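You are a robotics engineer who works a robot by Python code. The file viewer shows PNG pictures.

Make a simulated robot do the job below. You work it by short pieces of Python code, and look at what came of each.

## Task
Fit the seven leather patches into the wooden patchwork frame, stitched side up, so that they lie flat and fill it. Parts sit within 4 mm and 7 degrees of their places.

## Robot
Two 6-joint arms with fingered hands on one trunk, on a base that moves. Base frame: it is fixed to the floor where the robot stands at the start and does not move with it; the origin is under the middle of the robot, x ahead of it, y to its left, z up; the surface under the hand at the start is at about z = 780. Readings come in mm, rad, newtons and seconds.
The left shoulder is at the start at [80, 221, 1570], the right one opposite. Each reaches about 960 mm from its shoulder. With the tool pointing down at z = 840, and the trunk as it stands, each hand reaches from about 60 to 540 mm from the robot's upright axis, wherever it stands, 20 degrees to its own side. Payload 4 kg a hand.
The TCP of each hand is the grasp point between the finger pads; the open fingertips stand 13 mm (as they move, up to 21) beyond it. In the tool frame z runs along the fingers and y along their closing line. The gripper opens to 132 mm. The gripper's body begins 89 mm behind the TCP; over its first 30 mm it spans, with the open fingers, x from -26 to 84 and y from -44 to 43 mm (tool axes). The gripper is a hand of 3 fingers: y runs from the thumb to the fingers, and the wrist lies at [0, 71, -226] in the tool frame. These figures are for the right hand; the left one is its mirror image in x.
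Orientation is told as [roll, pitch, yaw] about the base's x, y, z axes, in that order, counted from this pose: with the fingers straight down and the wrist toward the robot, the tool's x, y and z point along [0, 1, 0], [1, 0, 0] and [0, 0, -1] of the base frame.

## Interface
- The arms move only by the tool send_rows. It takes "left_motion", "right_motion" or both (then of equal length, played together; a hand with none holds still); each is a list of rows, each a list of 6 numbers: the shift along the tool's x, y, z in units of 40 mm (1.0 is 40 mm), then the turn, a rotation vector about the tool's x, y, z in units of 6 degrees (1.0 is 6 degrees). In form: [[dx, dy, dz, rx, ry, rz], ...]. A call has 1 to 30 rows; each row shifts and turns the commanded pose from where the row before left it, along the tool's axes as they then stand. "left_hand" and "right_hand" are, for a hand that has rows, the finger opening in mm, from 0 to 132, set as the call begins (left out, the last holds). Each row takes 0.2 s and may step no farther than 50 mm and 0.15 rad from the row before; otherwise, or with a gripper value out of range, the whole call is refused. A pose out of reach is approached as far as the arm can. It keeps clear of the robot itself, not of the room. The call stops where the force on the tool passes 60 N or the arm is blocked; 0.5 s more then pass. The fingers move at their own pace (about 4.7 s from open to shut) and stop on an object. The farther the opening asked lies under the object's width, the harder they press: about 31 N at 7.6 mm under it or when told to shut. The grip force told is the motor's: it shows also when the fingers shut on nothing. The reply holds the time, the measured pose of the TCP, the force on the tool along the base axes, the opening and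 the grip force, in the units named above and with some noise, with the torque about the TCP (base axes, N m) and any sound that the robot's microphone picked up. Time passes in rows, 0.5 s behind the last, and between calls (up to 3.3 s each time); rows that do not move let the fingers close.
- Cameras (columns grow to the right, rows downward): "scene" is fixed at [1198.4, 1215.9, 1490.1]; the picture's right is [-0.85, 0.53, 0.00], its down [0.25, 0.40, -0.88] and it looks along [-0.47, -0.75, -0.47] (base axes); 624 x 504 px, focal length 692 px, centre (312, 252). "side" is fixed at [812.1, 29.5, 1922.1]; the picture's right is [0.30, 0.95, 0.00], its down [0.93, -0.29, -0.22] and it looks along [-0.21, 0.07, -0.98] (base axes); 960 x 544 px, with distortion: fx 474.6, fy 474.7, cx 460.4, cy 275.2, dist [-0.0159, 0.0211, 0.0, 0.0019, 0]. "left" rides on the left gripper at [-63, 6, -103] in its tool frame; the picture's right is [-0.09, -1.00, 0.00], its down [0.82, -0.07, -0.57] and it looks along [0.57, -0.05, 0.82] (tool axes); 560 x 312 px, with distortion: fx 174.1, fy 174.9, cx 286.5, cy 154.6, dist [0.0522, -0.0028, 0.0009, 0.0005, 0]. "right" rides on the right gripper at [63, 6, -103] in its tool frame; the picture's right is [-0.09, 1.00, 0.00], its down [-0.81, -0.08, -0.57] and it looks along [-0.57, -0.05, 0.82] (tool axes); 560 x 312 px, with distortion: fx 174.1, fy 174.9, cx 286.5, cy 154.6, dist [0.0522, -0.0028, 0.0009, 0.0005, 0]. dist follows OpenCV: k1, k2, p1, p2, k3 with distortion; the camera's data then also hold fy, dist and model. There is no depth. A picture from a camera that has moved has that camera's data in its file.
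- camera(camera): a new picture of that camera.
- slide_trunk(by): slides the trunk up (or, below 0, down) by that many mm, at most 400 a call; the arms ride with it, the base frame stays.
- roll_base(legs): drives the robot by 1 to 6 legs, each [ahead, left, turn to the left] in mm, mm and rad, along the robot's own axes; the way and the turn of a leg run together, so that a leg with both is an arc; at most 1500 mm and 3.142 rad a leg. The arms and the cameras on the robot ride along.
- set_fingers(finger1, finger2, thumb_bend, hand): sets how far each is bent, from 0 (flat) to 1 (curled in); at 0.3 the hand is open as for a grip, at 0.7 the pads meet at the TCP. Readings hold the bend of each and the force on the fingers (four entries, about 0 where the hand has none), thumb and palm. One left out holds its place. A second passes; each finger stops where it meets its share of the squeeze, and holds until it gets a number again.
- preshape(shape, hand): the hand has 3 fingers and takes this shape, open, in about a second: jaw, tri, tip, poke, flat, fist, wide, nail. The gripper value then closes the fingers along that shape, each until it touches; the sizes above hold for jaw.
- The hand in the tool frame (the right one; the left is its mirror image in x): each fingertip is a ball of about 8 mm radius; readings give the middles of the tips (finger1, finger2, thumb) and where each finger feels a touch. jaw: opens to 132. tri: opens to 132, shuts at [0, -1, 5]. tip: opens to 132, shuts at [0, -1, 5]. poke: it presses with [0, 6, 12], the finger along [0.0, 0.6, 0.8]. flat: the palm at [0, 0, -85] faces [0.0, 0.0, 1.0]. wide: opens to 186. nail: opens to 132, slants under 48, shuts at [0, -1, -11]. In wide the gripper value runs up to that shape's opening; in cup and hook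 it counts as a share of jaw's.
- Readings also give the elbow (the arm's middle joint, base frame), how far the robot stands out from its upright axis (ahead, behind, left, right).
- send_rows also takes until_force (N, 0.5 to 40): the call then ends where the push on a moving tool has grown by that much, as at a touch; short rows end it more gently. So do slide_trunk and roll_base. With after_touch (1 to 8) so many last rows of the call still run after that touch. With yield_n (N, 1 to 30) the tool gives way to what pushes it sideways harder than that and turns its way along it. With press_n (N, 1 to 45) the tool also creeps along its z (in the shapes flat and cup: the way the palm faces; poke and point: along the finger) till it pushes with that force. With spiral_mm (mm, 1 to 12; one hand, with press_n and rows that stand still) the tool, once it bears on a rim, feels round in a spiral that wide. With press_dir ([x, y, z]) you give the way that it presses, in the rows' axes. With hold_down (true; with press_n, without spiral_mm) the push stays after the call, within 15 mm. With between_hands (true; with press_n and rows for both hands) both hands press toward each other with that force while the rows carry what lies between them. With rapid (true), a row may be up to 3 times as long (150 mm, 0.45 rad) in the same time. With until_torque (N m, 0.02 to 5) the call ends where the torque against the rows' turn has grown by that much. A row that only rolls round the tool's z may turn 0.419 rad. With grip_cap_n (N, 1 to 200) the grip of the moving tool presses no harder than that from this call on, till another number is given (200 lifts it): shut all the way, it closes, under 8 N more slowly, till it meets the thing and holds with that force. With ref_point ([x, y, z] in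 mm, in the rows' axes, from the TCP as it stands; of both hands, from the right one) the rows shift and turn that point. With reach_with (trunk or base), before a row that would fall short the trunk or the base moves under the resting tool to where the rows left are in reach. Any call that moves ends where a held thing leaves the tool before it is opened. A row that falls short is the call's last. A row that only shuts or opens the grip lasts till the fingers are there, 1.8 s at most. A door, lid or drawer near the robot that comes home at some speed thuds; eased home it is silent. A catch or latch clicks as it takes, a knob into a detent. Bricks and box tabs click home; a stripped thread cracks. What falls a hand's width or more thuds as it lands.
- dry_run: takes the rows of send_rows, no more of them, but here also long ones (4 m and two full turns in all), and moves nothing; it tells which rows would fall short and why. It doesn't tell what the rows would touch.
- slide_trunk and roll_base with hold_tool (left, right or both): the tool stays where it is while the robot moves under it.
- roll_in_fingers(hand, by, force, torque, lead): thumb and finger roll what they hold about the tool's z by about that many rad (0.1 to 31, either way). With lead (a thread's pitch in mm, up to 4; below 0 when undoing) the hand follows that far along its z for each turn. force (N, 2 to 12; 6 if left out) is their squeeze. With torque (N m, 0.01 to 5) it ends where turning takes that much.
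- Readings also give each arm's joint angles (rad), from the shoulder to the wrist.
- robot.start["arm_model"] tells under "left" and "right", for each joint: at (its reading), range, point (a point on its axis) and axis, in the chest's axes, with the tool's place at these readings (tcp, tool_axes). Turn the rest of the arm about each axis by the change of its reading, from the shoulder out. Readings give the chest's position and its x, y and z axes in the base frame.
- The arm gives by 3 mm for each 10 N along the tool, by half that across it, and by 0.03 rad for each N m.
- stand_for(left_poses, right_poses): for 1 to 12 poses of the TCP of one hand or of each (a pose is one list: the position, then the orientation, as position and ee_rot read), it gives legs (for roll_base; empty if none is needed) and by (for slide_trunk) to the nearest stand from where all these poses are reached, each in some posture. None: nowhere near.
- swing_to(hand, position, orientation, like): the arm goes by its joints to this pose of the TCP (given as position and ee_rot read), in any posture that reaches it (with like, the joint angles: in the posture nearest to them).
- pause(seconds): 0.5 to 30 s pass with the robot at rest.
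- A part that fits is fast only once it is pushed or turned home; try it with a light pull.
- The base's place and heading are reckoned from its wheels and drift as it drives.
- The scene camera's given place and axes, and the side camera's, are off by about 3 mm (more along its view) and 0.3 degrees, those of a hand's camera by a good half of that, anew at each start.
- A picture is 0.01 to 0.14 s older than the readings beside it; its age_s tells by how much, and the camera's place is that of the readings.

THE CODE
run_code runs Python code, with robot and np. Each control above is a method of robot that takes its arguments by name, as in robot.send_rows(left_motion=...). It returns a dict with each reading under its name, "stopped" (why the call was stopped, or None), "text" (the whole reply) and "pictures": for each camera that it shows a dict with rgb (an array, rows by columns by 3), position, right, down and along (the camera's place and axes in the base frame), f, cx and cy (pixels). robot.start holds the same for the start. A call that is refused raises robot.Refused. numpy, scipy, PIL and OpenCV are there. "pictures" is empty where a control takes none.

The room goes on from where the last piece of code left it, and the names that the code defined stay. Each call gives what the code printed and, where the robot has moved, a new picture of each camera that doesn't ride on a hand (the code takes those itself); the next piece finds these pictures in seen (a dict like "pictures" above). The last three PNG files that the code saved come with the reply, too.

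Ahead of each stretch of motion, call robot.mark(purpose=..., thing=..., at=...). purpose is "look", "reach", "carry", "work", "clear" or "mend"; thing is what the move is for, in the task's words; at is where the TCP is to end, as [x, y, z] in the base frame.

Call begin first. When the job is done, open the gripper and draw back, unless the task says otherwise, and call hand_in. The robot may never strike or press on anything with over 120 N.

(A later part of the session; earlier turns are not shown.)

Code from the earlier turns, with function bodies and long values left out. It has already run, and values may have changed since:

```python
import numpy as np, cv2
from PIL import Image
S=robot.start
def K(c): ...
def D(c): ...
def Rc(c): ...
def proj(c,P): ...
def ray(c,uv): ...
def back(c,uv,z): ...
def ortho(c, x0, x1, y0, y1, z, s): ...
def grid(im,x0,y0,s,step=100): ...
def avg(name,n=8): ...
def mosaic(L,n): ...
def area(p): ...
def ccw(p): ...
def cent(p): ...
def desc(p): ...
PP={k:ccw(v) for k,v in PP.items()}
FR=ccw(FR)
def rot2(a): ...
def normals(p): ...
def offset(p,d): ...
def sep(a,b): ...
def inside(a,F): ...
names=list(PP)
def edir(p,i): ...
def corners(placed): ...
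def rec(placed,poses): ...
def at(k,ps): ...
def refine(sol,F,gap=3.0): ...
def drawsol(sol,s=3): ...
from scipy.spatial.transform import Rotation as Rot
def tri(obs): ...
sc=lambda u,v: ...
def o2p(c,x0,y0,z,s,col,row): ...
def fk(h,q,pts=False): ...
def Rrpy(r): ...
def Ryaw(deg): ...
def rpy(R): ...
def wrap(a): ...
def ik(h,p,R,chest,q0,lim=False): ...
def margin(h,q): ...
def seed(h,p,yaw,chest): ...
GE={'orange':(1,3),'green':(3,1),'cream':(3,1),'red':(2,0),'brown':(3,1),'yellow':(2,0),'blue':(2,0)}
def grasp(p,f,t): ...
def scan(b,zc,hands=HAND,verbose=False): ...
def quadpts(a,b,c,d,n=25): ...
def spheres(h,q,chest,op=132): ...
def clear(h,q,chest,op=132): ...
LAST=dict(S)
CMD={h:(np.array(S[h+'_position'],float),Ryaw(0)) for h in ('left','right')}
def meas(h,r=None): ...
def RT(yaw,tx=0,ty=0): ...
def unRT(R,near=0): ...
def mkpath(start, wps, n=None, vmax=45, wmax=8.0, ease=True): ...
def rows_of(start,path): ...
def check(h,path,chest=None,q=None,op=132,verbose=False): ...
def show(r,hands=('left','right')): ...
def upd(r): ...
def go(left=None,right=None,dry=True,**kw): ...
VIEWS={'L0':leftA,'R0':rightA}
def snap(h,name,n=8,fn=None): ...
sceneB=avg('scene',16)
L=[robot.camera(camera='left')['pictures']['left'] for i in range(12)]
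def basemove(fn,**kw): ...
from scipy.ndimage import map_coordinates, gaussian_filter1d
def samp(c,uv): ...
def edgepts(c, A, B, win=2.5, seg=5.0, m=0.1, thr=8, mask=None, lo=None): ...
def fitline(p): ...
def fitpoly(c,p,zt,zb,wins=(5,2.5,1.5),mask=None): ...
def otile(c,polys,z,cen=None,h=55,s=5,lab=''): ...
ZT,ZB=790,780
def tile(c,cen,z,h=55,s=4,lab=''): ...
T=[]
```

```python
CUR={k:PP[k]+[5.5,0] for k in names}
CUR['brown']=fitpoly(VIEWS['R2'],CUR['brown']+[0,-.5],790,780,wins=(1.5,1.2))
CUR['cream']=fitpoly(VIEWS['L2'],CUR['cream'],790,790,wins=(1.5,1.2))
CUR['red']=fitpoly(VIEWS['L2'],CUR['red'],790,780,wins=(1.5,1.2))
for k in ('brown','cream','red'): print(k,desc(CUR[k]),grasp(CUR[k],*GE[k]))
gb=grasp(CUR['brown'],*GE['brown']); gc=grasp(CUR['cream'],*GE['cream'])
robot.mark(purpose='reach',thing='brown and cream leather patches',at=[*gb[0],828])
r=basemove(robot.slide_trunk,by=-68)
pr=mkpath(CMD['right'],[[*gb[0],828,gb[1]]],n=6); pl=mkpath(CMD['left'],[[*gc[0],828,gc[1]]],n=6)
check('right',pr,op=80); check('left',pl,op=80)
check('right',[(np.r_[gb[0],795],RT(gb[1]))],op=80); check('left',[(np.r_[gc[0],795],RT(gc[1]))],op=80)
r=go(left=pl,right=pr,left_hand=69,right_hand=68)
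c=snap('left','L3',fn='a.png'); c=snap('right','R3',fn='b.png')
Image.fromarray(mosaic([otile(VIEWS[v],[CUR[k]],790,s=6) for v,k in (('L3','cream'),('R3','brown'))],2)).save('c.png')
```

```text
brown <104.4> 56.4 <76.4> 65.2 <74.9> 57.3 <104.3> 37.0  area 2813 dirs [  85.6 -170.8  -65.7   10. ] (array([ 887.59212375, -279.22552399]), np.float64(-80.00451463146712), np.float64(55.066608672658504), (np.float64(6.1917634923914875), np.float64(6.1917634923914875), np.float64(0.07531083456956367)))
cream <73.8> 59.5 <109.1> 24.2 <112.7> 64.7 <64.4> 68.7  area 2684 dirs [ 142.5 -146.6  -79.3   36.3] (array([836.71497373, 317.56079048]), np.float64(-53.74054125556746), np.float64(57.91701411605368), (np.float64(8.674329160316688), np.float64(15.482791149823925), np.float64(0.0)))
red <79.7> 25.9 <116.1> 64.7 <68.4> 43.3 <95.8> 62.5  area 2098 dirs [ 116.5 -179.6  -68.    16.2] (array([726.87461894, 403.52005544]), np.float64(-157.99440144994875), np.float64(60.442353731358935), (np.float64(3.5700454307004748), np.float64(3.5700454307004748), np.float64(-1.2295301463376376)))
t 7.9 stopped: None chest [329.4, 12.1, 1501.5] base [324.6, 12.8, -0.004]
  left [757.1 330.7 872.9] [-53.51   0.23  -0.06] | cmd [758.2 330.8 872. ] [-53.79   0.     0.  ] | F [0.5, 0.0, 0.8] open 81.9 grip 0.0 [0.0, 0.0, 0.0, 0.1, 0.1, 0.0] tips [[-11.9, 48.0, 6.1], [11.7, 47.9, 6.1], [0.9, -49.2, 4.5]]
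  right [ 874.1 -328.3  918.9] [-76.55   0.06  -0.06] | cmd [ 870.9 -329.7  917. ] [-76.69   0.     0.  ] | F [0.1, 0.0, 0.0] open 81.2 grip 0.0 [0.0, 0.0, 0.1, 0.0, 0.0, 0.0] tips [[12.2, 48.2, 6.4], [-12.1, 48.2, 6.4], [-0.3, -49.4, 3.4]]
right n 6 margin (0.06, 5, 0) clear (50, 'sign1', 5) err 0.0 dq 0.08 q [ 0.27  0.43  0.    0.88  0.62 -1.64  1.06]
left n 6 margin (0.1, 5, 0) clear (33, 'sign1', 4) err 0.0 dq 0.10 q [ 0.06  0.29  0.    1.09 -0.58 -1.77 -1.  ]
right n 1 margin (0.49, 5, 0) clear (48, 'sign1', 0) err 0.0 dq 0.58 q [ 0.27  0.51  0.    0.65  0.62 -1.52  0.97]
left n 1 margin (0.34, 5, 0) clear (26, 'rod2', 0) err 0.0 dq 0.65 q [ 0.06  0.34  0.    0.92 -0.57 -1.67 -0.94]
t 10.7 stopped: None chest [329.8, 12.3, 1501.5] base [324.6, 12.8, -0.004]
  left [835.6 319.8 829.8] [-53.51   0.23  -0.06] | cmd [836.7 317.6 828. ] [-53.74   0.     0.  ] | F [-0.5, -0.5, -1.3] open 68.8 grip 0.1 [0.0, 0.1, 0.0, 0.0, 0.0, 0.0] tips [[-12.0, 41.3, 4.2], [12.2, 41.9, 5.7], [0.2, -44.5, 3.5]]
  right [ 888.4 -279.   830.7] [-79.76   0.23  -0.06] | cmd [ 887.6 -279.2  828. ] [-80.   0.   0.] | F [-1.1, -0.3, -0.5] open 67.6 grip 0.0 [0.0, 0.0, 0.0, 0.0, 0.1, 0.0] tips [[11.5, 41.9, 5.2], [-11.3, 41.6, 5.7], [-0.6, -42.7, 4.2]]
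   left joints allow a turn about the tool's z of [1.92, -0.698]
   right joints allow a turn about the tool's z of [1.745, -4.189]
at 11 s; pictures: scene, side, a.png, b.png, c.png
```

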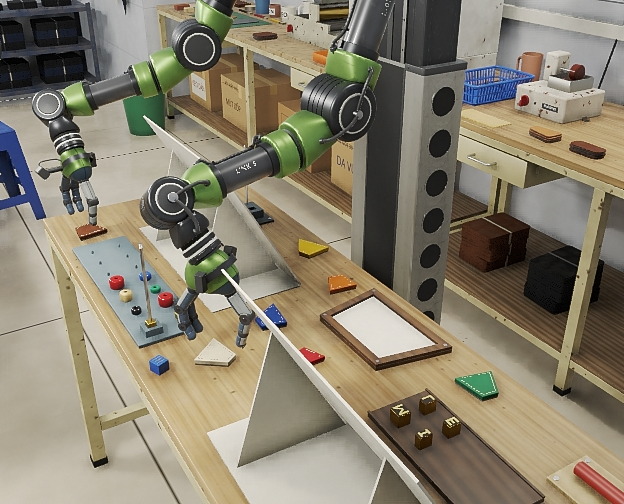

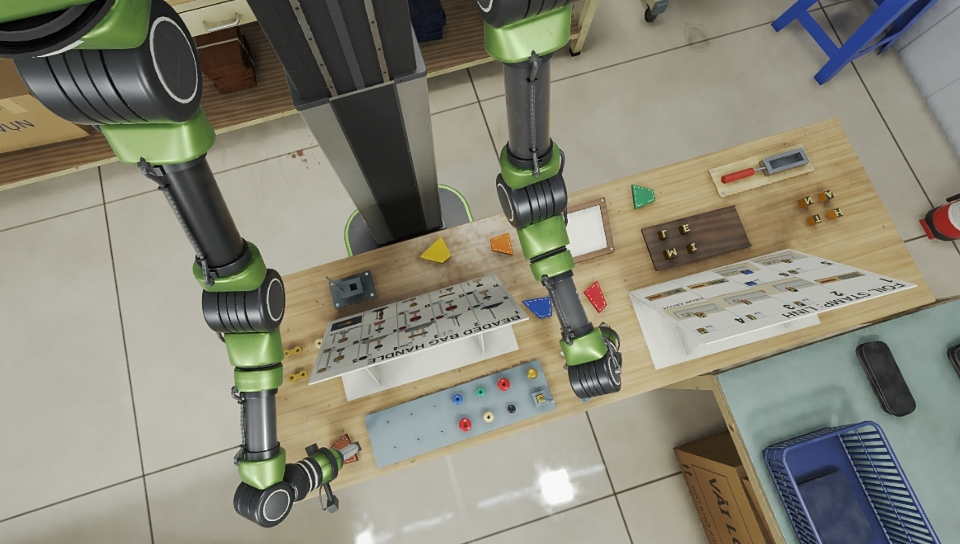

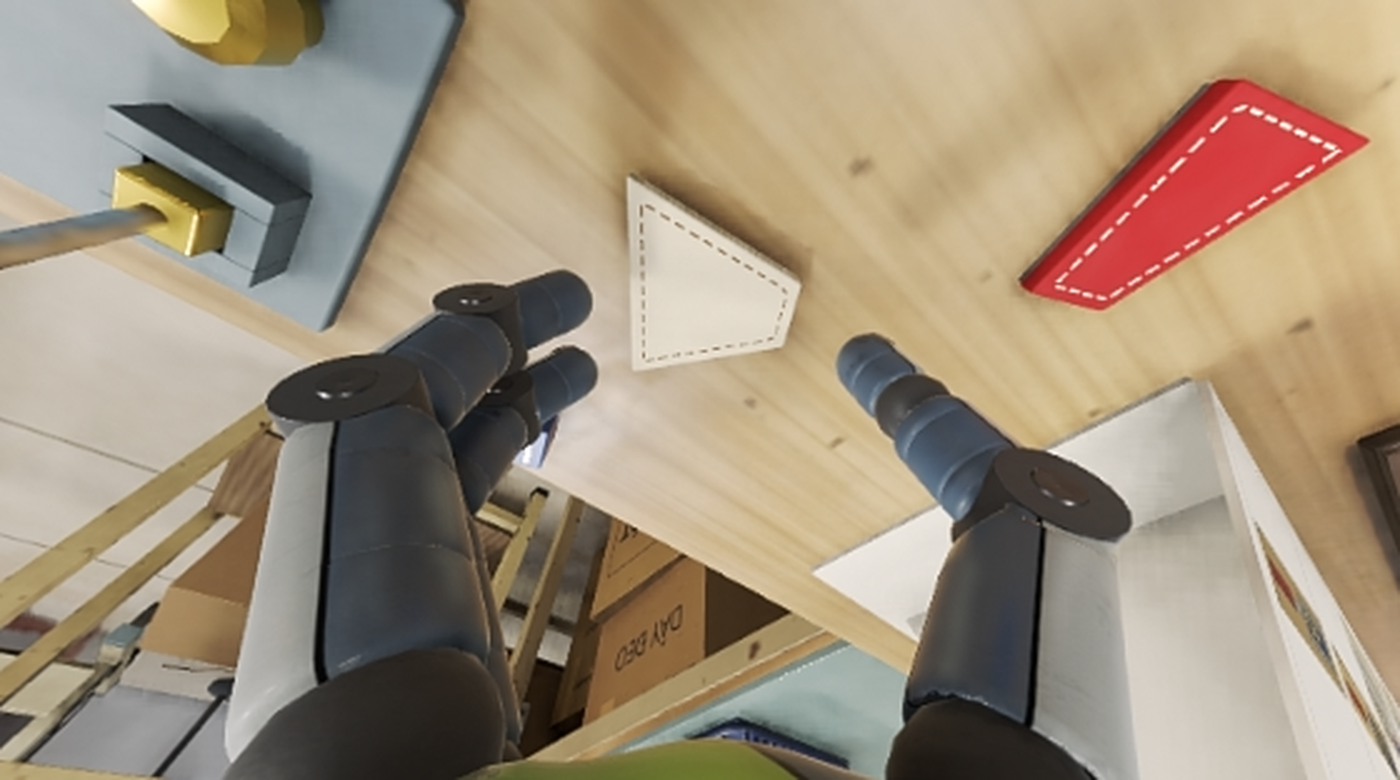

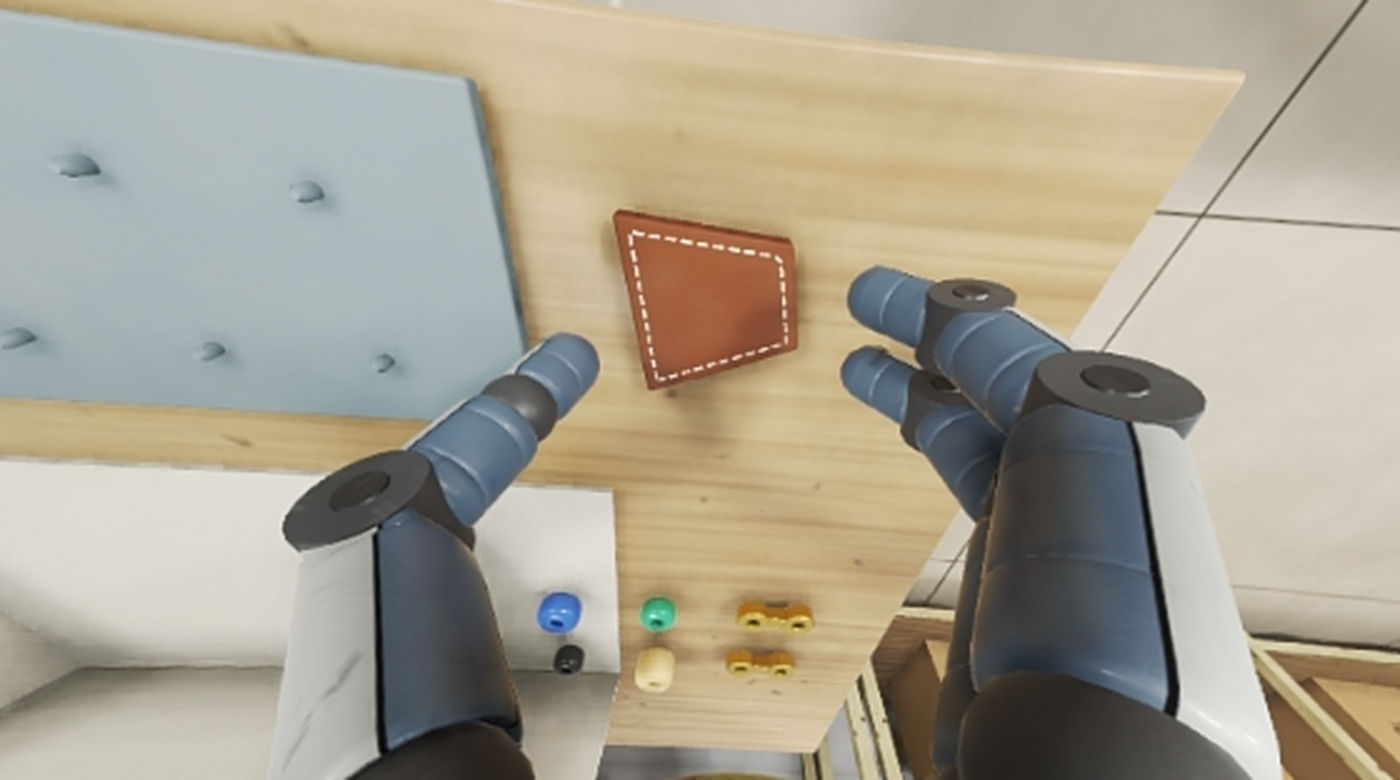

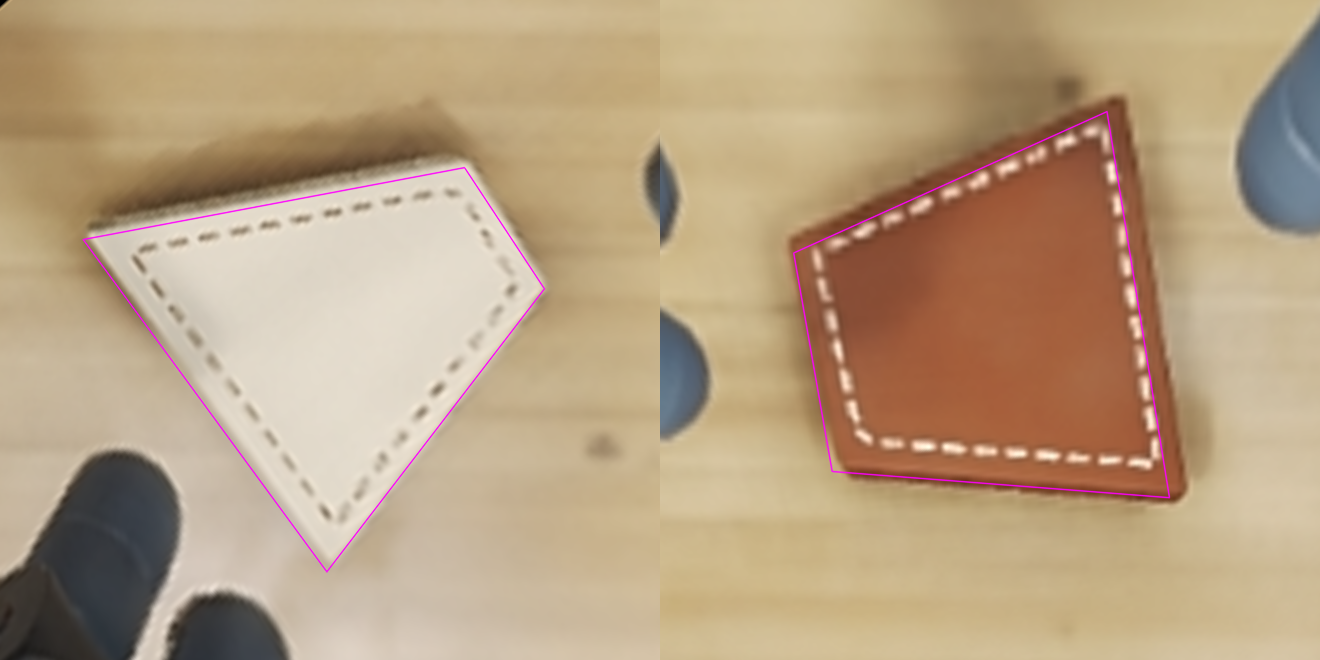

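```python
def ridgepts(c,A,B,win=2.5,seg=9.0,m=0.08,sign=1,thr=2.0,mask=None,ch=None):
    A=np.array(A,float);B=np.array(B,float); L=np.linalg.norm(B-A)*(1-2*m)
    n=max(3,int(round(L/seg))); ts=np.linspace(m,1-m,n+1); out=[]; H,W=c['rgb'].shape[:2]
    s=np.arange(-win-3,win+3.01,.1)
    for t0,t1 in zip(ts[:-1],ts[1:]):
        P=A+np.linspace(t0,t1,25)[:,None]*(B-A)
        if ((P-c['position'])@c['along']).min()<20: continue
        uv=proj(c,P); d=uv[-1]-uv[0]; d/=np.linalg.norm(d); nn=np.array([-d[1],d[0]])
        if uv[:,0].min()<3 or uv[:,1].min()<3 or uv[:,0].max()>W-4 or uv[:,1].max()>H-4: continue
        if mask is not None and mask[np.round(uv[:,1]).astype(int),np.round(uv[:,0]).astype(int)].any(): continue
        pr=samp(c,uv[:,None]+s[None,:,None]*nn).mean(0)@np.array([.3,.45,.25])*sign
        g=gaussian_filter1d(pr,4,mode='nearest')-gaussian_filter1d(pr,9,mode='nearest')
        p0=gaussian_filter1d(pr,3,mode='nearest'); two=np.minimum(p0-np.roll(p0,14),p0-np.roll(p0,-14))
        ok=np.abs(s)<=win; j=np.argmax(np.where(ok,two,-99))
        if two[j]<thr: continue
        i=j-5+np.argmax(g[j-5:j+6])
        if not(ok[i-1] and ok[i+1]): continue
        out.append(uv[12]+nn*s[i])
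    return np.array(out).reshape(-1,2)
INS=4.0
def stitchobs(c,k,p,z,win,mask=None):
    q=offset(p,-INS)
    return [ridgepts(c,[*q[i],z],[*q[(i+1)%4],z],win,sign=-1 if k=='cream' else 1,mask=mask,seg=6) for i in range(4)]
def fitstitch(c,k,p,z,wins=(4,2,1.2),mask=None):
    for win in wins:
        q=offset(p,-INS); N=normals(q); E=stitchobs(c,k,p,z,win,mask)
        Ls=[fitline(back(c,E[i],z)[:,:2]) if len(E[i])>=3 else (N[i],N[i]@q[i]) for i in range(4)]
        p=offset(np.array([np.linalg.solve([Ls[i-1][0],Ls[i][0]],[Ls[i-1][1],Ls[i][1]]) for i in range(4)]),INS)
    return p
def profiles(c,p,z):
    N=normals(p); s=np.arange(-7,8,.05); out=[]
    for i in range(4):
        a,b=p[i],p[(i+1)%4]; P=a+np.linspace(.2,.8,60)[:,None,None]*(b-a)+s[None,:,None]*N[i]
        uv=proj(c,np.c_[P.reshape(-1,2),np.full(P.size//2,z)]).reshape(60,-1,2); pr=samp(c,uv).mean(0)
        g=np.linalg.norm(gaussian_filter1d(pr,5,axis=0,order=1),axis=1)*20
        pk=[(round(float(s[j]),2),int(g[j])) for j in range(1,len(s)-1) if g[j]>g[j-1] and g[j]>=g[j+1] and g[j]>15 and s[j]>-2]
        print('   edge',i,'slope %.2f'%((c['position'][:2]-a)@N[i]/(c['position'][2]-z)),pk)
T=[];FIT={}
for v,k,w in [('R3','brown',3),('R2','brown',1.5),('L3','cream',2),('L2','cream',1.2),('L3','red',4),('L2','red',1.5),('L0','green',1.5),('R0','yellow',1.5),('L1','orange',1.5),('L2','blue',2)]:
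    p0=PP[k]+({'L0':[0,0],'R0':[0,0],'L1':[2.5,0]}.get(v,[5.5,0]))
    p=fitstitch(VIEWS[v],k,p0,790,wins=(w,1.2,1)); FIT[v,k]=p
    print(v,k,desc(p),cent(p).round(1)); profiles(VIEWS[v],p,790)
    T.append(otile(VIEWS[v],[p],790,s=4,h=45,lab=v))
Image.fromarray(mosaic(T,4)).save('a.png')
Image.fromarray(VIEWS['L3']['rgb']).crop((400,20,560,135)).resize((1280,920),Image.BICUBIC).save('b.png')
Image.fromarray(np.vstack([cv2.resize(sceneB['rgb'][y:y+45,x:x+70],None,fx=12,fy=12,interpolation=cv2.INTER_CUBIC) for x,y in ((180,330),(442,365))])).save('c.png')
```

```text
R3 brown <108.3> 57.6 <76.6> 67.6 <75.1> 61.4 <100.0> 38.6  area 3058 dirs [  85.5 -171.1  -66.2   13.8] [ 884.7 -275.2]
   edge 0 slope 0.28 [(0.55, 65), (2.3, 118)]
   edge 1 slope -0.25 [(-1.0, 20), (0.3, 82)]
   edge 2 slope -0.62 [(0.2, 46)]
   edge 3 slope -0.12 [(0.65, 30), (3.85, 19)]
R2 brown <107.6> 57.0 <76.2> 66.0 <76.5> 59.5 <99.8> 38.6  area 2956 dirs [  86.  -170.2  -66.7   13.5] [ 886.4 -275. ]
   edge 0 slope 0.10 [(-0.45, 16), (1.15, 74)]
   edge 1 slope -0.27 [(0.2, 39)]
   edge 2 slope -0.18 [(1.2, 38)]
   edge 3 slope 0.09 [(1.65, 27)]
L3 cream <74.7> 58.0 <110.4> 24.6 <111.1> 64.8 <63.8> 68.4  area 2656 dirs [ 142.5 -147.9  -79.    37.2] [838.5 314.6]
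   edge 0 slope -0.60 [(-0.15, 54)]
   edge 1 slope -0.27 [(-0.0, 111), (1.6, 16)]
   edge 2 slope 0.24 [(0.4, 117), (2.15, 100), (3.55, 22), (4.45, 20)]
   edge 3 slope -0.17 [(0.2, 53)]
L2 cream <73.4> 59.0 <107.3> 24.1 <114.5> 62.8 <64.8> 67.7  area 2603 dirs [ 142.2 -145.1  -79.6   35.6] [840.  313.8]
   edge 0 slope -0.48 [(-0.0, 30)]
   edge 1 slope 0.07 [(0.35, 71), (3.0, 15)]
   edge 2 slope 0.42 [(0.6, 93), (5.25, 16)]
   edge 3 slope -0.30 [(0.6, 66)]
L3 red <79.1> 31.2 <116.3> 64.9 <68.2> 48.2 <96.5> 63.1  area 2417 dirs [ 116.6 -179.6  -67.8   15.7] [722.9 403.5]
   edge 0 slope -0.22 [(0.1, 101)]
   edge 1 slope -1.02 [(-0.5, 94)]
   edge 2 slope -0.29 [(0.2, 95), (1.8, 17), (6.55, 16)]
   edge 3 slope 0.84 [(2.55, 46), (4.6, 80), (7.1, 16)]
L2 red <80.4> 26.7 <115.5> 64.6 <67.4> 44.3 <96.6> 61.4  area 2130 dirs [115.1 179.6 -67.8  15.6] [724.5 403.9]
   edge 0 slope -0.36 [(-0.05, 65)]
   edge 1 slope -0.52 [(-0.2, 56)]
   edge 2 slope 0.10 [(-0.25, 46), (1.4, 52), (5.45, 15)]
   edge 3 slope 0.36 [(0.55, 40), (2.75, 80)]
L0 green <69.9> 58.0 <103.9> 29.4 <114.4> 54.1 <71.7> 66.0  area 2523 dirs [  95.2  171.3 -123.1  -14.8] [513.8 608.9]
   edge 0 slope -0.32 [(-0.15, 27)]
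   edge 1 slope -0.39 [(0.05, 39)]
   edge 2 slope -0.04 [(-0.15, 20), (1.55, 18)]
   edge 3 slope 0.23 [(0.2, 53), (2.2, 68)]
R0 yellow <126.1> 27.7 <103.7> 56.2 <72.5> 77.2 <57.7> 61.2  area 2754 dirs [ 112.8 -170.9  -63.4   58.9] [497.   69.1]
   edge 0 slope 0.15 [(0.25, 77), (2.35, 25)]
   edge 1 slope -0.09 [(0.1, 42)]
   edge 2 slope -0.33 [(-0.0, 33)]
   edge 3 slope 0.12 [(0.9, 73), (3.25, 28)]
L1 orange <108.2> 54.5 <67.7> 58.8 <80.1> 49.0 <103.9> 29.9  area 2193 dirs [ 60.5 172.8 -87.4 -11.3] [527.7 226.4]
   edge 0 slope -0.67 []
   edge 1 slope 0.04 [(-0.3, 27)]
   edge 2 slope 0.46 [(0.6, 71), (2.95, 16)]
   edge 3 slope -0.19 [(-0.0, 22)]
L2 blue <121.9> 31.4 <100.2> 46.9 <83.9> 71.7 <54.1> 60.3  area 2479 dirs [ 86.  165.8 -98.1  27.8] [706.6 265.4]
   edge 0 slope -0.09 [(0.3, 51)]
   edge 1 slope -0.01 [(-0.6, 42), (0.6, 64)]
   edge 2 slope -0.10 []
   edge 3 slope -0.15 []
at 11 s; pictures: a.png, b.png, c.png
```

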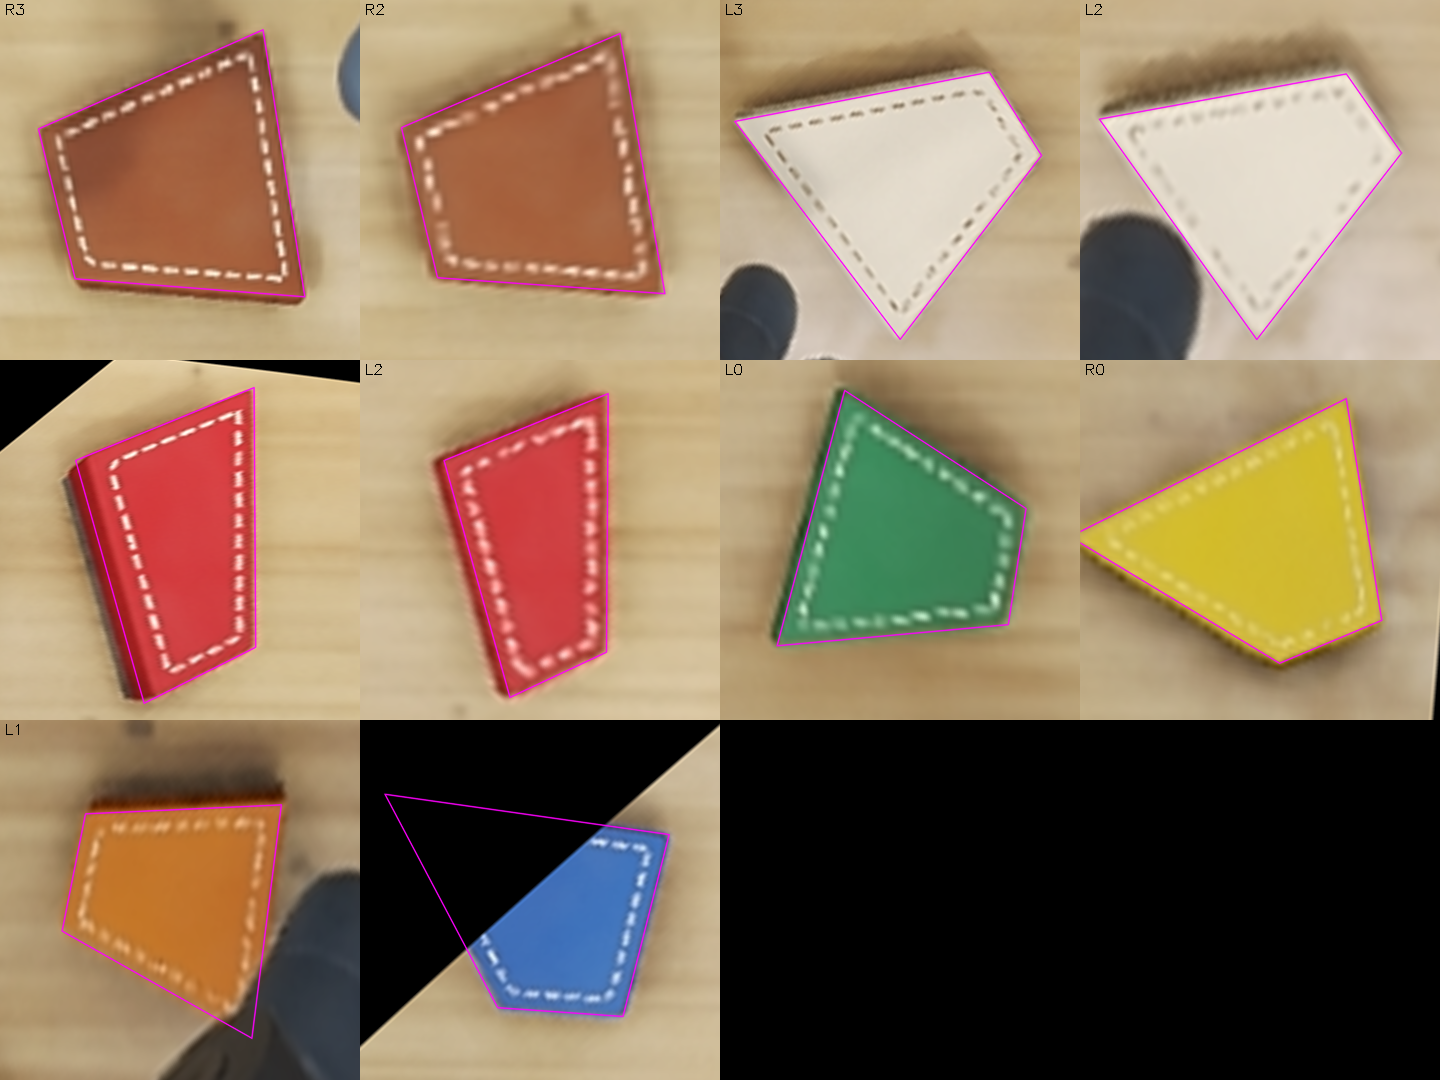

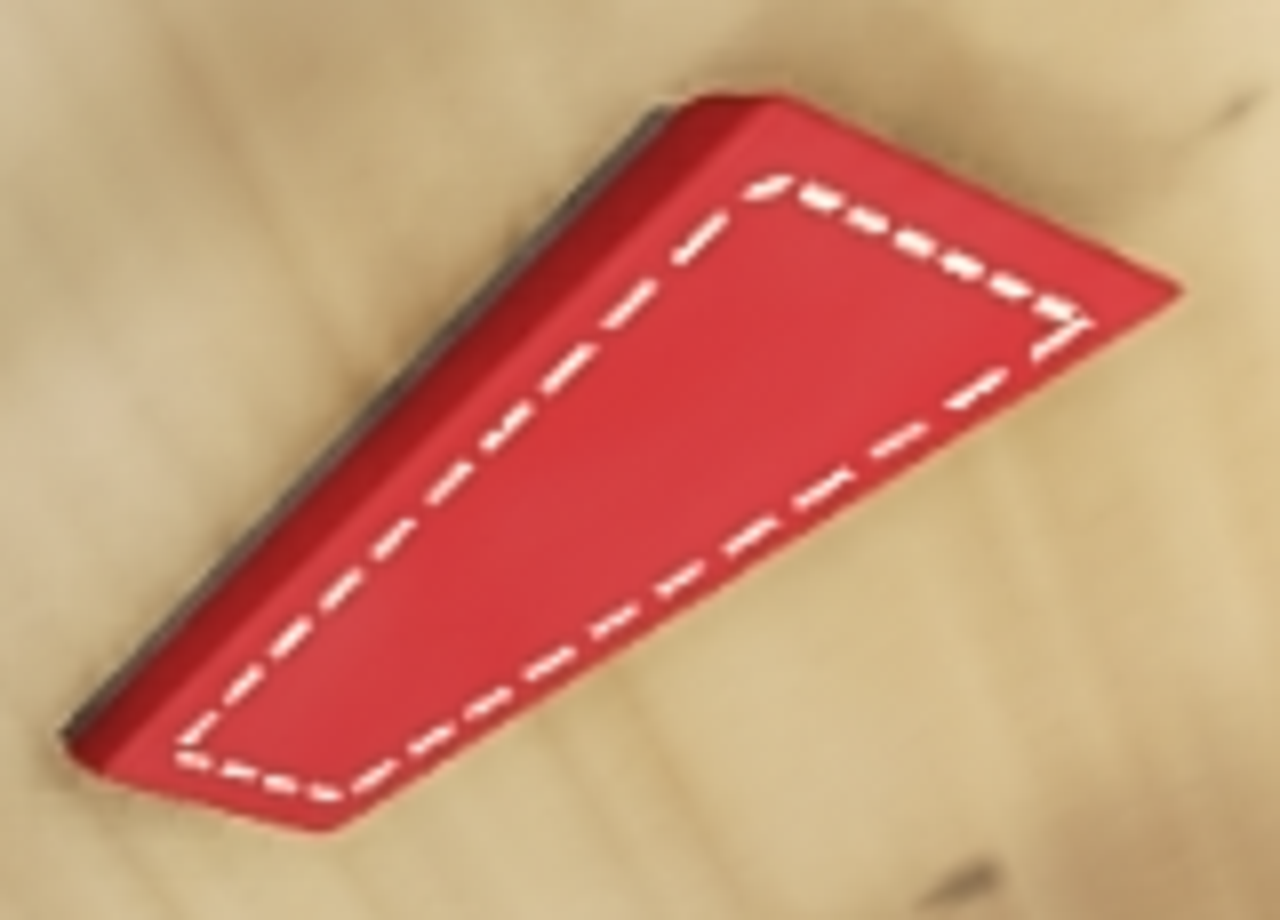

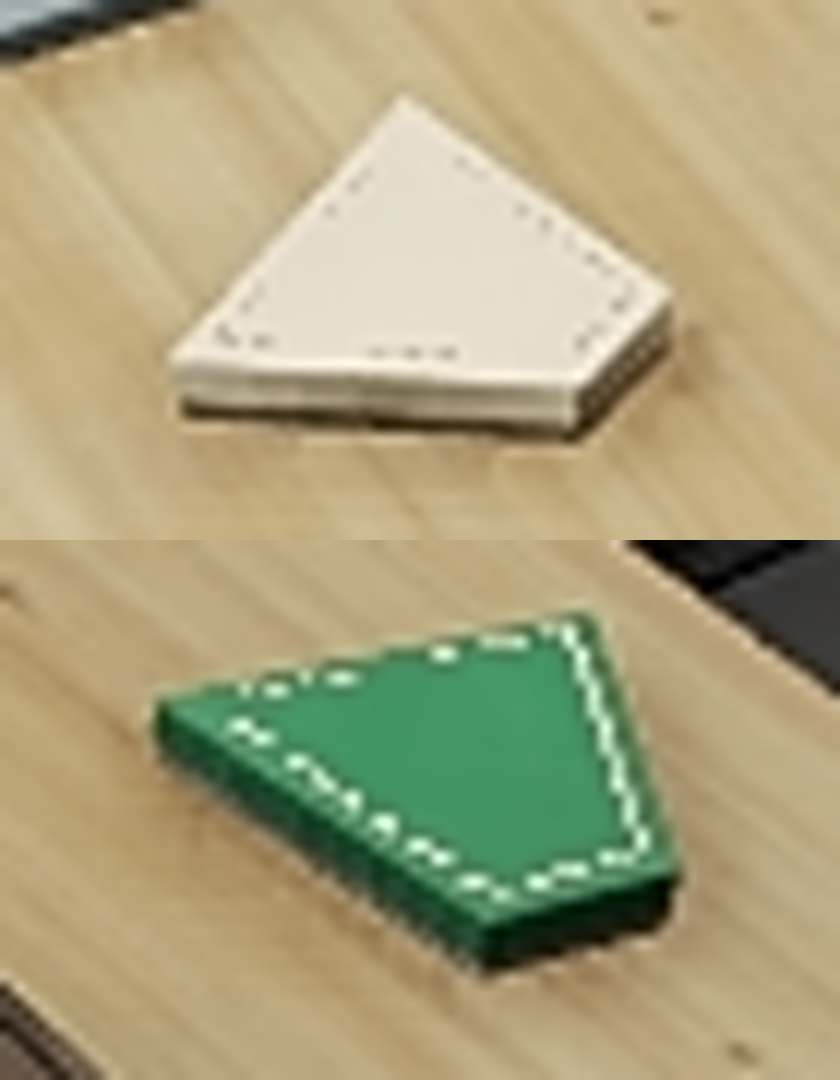

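```python
def ballcirc(c,P,r=8,n=72):
    v=P-c['position']; d=np.linalg.norm(v); w=v/d; u=np.cross(w,c['down']); u/=np.linalg.norm(u); t=np.cross(w,u)
    a=np.linspace(0,2*np.pi,n,endpoint=False); rr=r*d/np.sqrt(d*d-r*r)
    return proj(c,P+rr*(np.cos(a)[:,None]*u+np.sin(a)[:,None]*t))
def zoom(c,box,s,polys=(),cols=None):
    x0,y0,x1,y1=box; im=cv2.resize(c['rgb'][y0:y1,x0:x1],None,fx=s,fy=s,interpolation=cv2.INTER_CUBIC)
    for i,p in enumerate(polys):
        cv2.polylines(im,[np.round(((p-[x0,y0]+.5)*s-.5)*16).astype(np.int32)],True,(255,0,255) if cols is None else cols[i],1,cv2.LINE_AA,4)
    return im
T=[]
for v in ('L2','L3','R2','R3'):
    c=VIEWS[v]; p,R=c['tool']; print(v,(R.T@(c['position']-p)).round(2),(Rc(c)@R).round(4).tolist())
    T.append(zoom(c,(190,95,380,175),7,[ballcirc(c,p+R@t) for t in np.array(c['tips'])]))
Image.fromarray(np.vstack(T[:2])).save('a.png'); Image.fromarray(np.vstack(T[2:])).save('b.png')
```

```text
L2 [ -60.98    6.35 -103.38] [[-0.0895, -0.996, 0.0007], [0.8135, -0.0735, -0.5769], [0.5747, -0.0511, 0.8168]]
L3 [ -64.06    6.02 -102.86] [[-0.0929, -0.9957, -0.0001], [0.8142, -0.0759, -0.5756], [0.5731, -0.0536, 0.8177]]
R2 [  62.44    6.3  -102.09] [[-0.0923, 0.9957, -0.0012], [-0.816, -0.0763, -0.573], [-0.5706, -0.0519, 0.8196]]
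R3 [  62.96    6.01 -102.09] [[-0.0948, 0.9955, -0.0002], [-0.8151, -0.0778, -0.5741], [-0.5715, -0.0543, 0.8188]]
at 11 s; pictures: a.png, b.png
```

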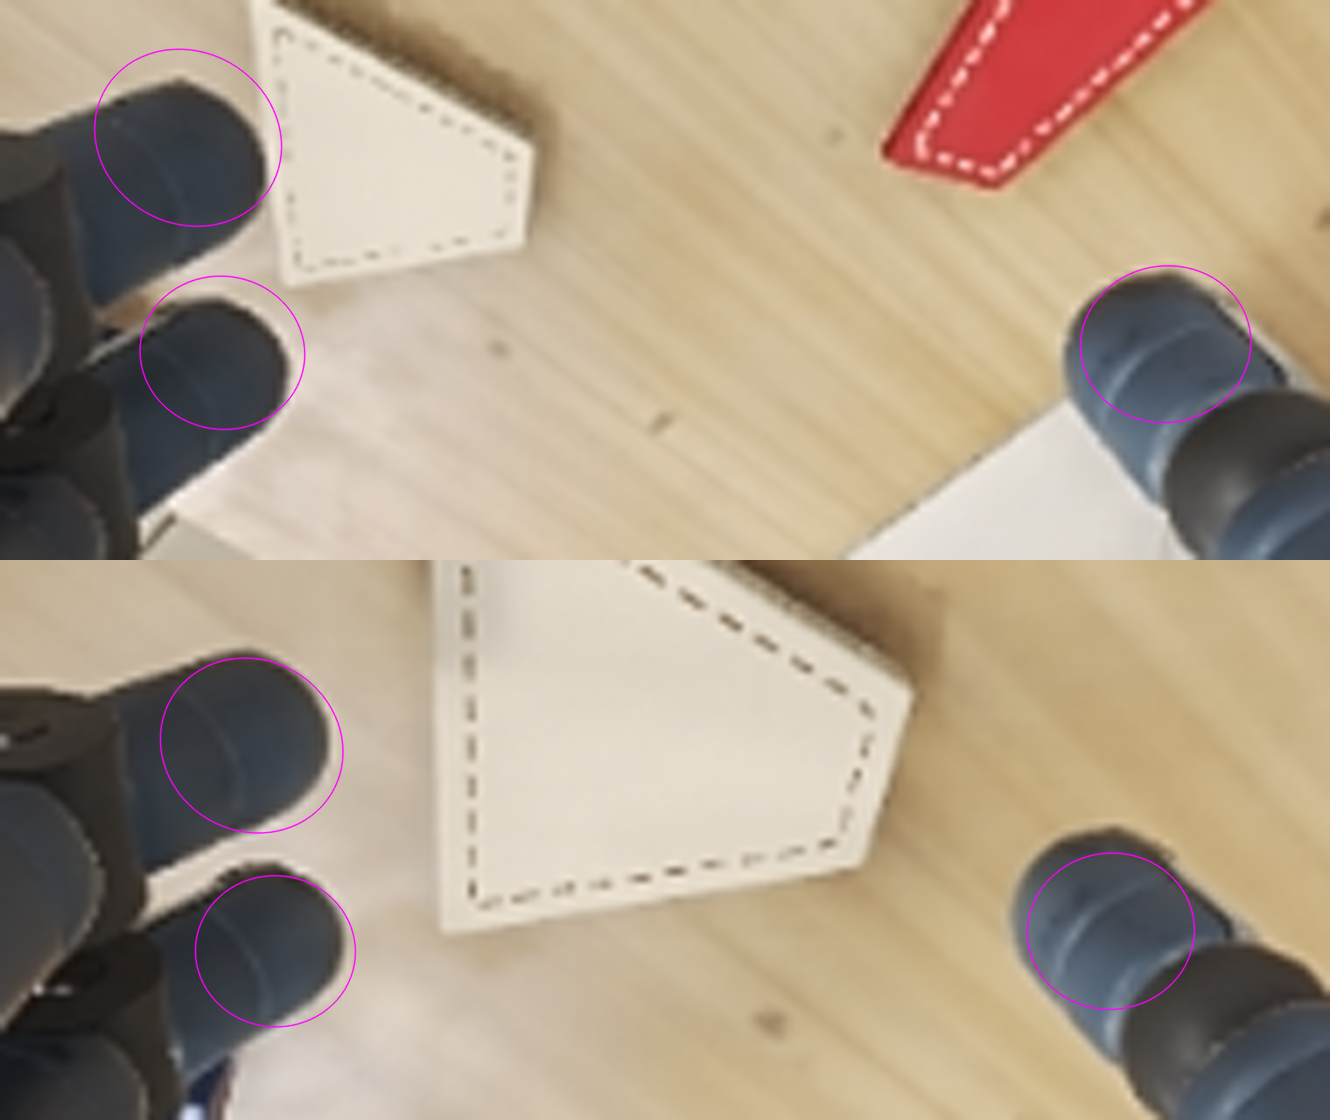

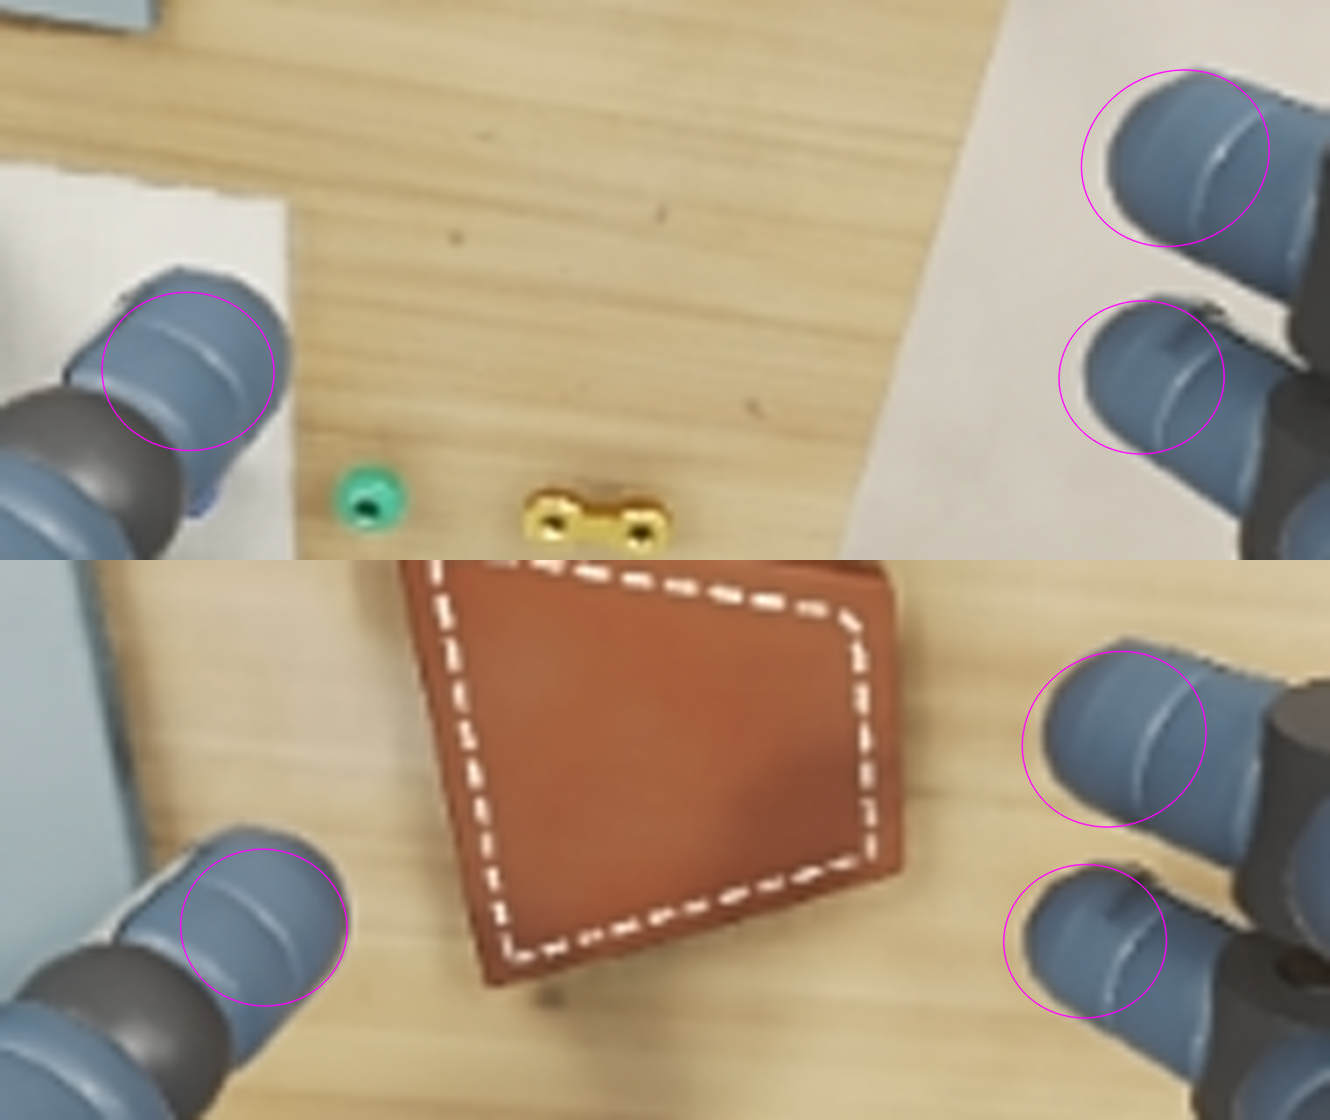

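```python
def getEX():
    EX={}
    for h in ('left','right'):
        V=[c for c in VIEWS.values() if c.get('hand')==h]
        t=np.median([c['tool'][1].T@(c['position']-c['tool'][0]) for c in V],0)
        EX[h]=(t,Rot.from_matrix([Rc(c)@c['tool'][1] for c in V]).mean().as_matrix())
    return EX
for n,h in (('L0','left'),('R0','right')): VIEWS[n]['hand']=h; VIEWS[n]['tool']=meas(h,S); VIEWS[n]['tips']=S[h+'_fingertips']
for v,c in VIEWS.items():
    p,R=c['tool']; print(v,(R.T@(c['position']-p)).round(2),(Rc(c)@R).round(4).tolist())
for h in ('left','right'):
    c=S['pictures'][h]; p,R=meas(h,S); print(h,(R.T@(c['position']-p)).round(2),(Rc(c)@R).round(4).tolist())
E=getEX(); Mx=np.diag([-1,1,1.])
Rm=Rot.from_matrix([E['right'][1],Mx@E['left'][1]@Mx]).mean().as_matrix()
EX={'right':(np.array([63,6.2,-102.8]),Rm),'left':(np.array([-63,6.2,-102.8]),Mx@Rm@Mx)}
def camtool(c,h=None):
    t,Rm=EX[h or c['hand']]; R=Rc(c).T@Rm; return c['position']-R@t,R
def now(h): return camtool(robot.camera(camera=h)['pictures'][h],h)
def aim(h,p,R):
    # commanded pose that should put the measured pose at p,R
    pm,Rm=now(h); pc,Rcm=CMD[h]; return np.r_[np.array(p)+pc-pm,unRT(R@Rm.T@Rcm,unRT(Rcm)[0])]
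for h in EX: print(h,now(h)[0].round(1),unRT(now(h)[1]).round(2))
INS=4.2
CUR['brown']=fitstitch(VIEWS['R3'],'brown',FIT['R3','brown'],792,wins=(3,1.2,1))
CUR['cream']=fitstitch(VIEWS['L3'],'cream',FIT['L3','cream'],790.5,wins=(2,1.2,1))
gb=grasp(CUR['brown'],*GE['brown']); gc=grasp(CUR['cream'],*GE['cream']); print(gb,gc)
robot.mark(purpose='reach',thing='brown leather patch',at=[*gb[0],794])
w=aim('right',[*gb[0],800],RT(gb[1]))
pr=mkpath(CMD['right'],[w],n=6,ease=False)
pr+=[(pr[-1][0]-[0,0,.8*i],pr[-1][1]) for i in range(1,13)]
r=go(right=pr,until_force=2.5)
print(now('right')[0])
c=snap('right','R4',fn='a.png')
```

```text
L0 [ -64.6     7.36 -104.04] [[-0.0937, -0.9956, -0.0004], [0.8144, -0.0764, -0.5752], [0.5727, -0.0542, 0.818]]
R0 [  62.4     6.4  -100.68] [[-0.0929, 0.9957, -0.0015], [-0.8145, -0.0769, -0.5751], [-0.5727, -0.0522, 0.8181]]
L1 [ -62.13    5.91 -105.57] [[-0.0925, -0.9957, 0.001], [0.8139, -0.0762, -0.5759], [0.5735, -0.0524, 0.8175]]
R1 [  61.59    5.15 -103.02] [[-0.0916, 0.9958, 0.0017], [-0.8136, -0.0739, -0.5768], [-0.5742, -0.0542, 0.8169]]
L2 [ -60.98    6.35 -103.38] [[-0.0895, -0.996, 0.0007], [0.8135, -0.0735, -0.5769], [0.5747, -0.0511, 0.8168]]
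R2 [  62.44    6.3  -102.09] [[-0.0923, 0.9957, -0.0012], [-0.816, -0.0763, -0.573], [-0.5706, -0.0519, 0.8196]]
L3 [ -64.06    6.02 -102.86] [[-0.0929, -0.9957, -0.0001], [0.8142, -0.0759, -0.5756], [0.5731, -0.0536, 0.8177]]
R3 [  62.96    6.01 -102.09] [[-0.0948, 0.9955, -0.0002], [-0.8151, -0.0778, -0.5741], [-0.5715, -0.0543, 0.8188]]
left [ -64.6     7.36 -104.04] [[-0.0937, -0.9956, -0.0004], [0.8144, -0.0764, -0.5752], [0.5727, -0.0542, 0.818]]
right [  62.4     6.4  -100.68] [[-0.0929, 0.9957, -0.0015], [-0.8145, -0.0769, -0.5751], [-0.5727, -0.0522, 0.8181]]
right [ 888.5 -278.6  829.9] [-79.89   0.23   0.03]
left [834.6 319.4 829.9] [-53.49   0.26  -0.04]
(array([ 884.55727822, -277.97052749]), np.float64(-76.15919901257887), np.float64(57.633886885347465), (np.float64(6.916824274901728), np.float64(6.916824274901728), np.float64(-1.6981384917065725))) (array([835.52733715, 318.20666179]), np.float64(-52.856807417733314), np.float64(57.675908540035124), (np.float64(8.237375936475473), np.float64(16.39504936292201), np.float64(0.0)))
t 14.6 stopped: stopped in row 17 (right hand): the force on the tool changed by as much as was asked; the commanded pose now lies on the row's line, as far along as the tool got chest [330.6, 12.4, 1502.1] base [324.6, 12.8, -0.004]
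  right [ 886.6 -275.7  794.5] [-76.2   -0.29   0.  ] | cmd [ 886.6 -275.7  794.5] [-76.2   -0.29   0.  ] | F [0.2, -2.4, 1.0] open 67.5 grip 0.1 [0.6, 0.4, 0.0, 0.1, 0.0, 0.0] tips [[11.5, 41.9, 5.2], [-11.3, 41.6, 5.7], [-0.6, -42.7, 4.2]]
   right_touch [[13.8, 43.3, 14.4], None, None]
   right joints allow a turn about the tool's z of [1.745, -0.349]
   stopped in row 17 (right hand) the force on the tool changed by as much as was asked; the commanded pose now lies on the row's line, as far along as the tool got
[ 887.34680001 -277.75620318  794.40630559]
at 15 s; pictures: scene, side, a.png
```

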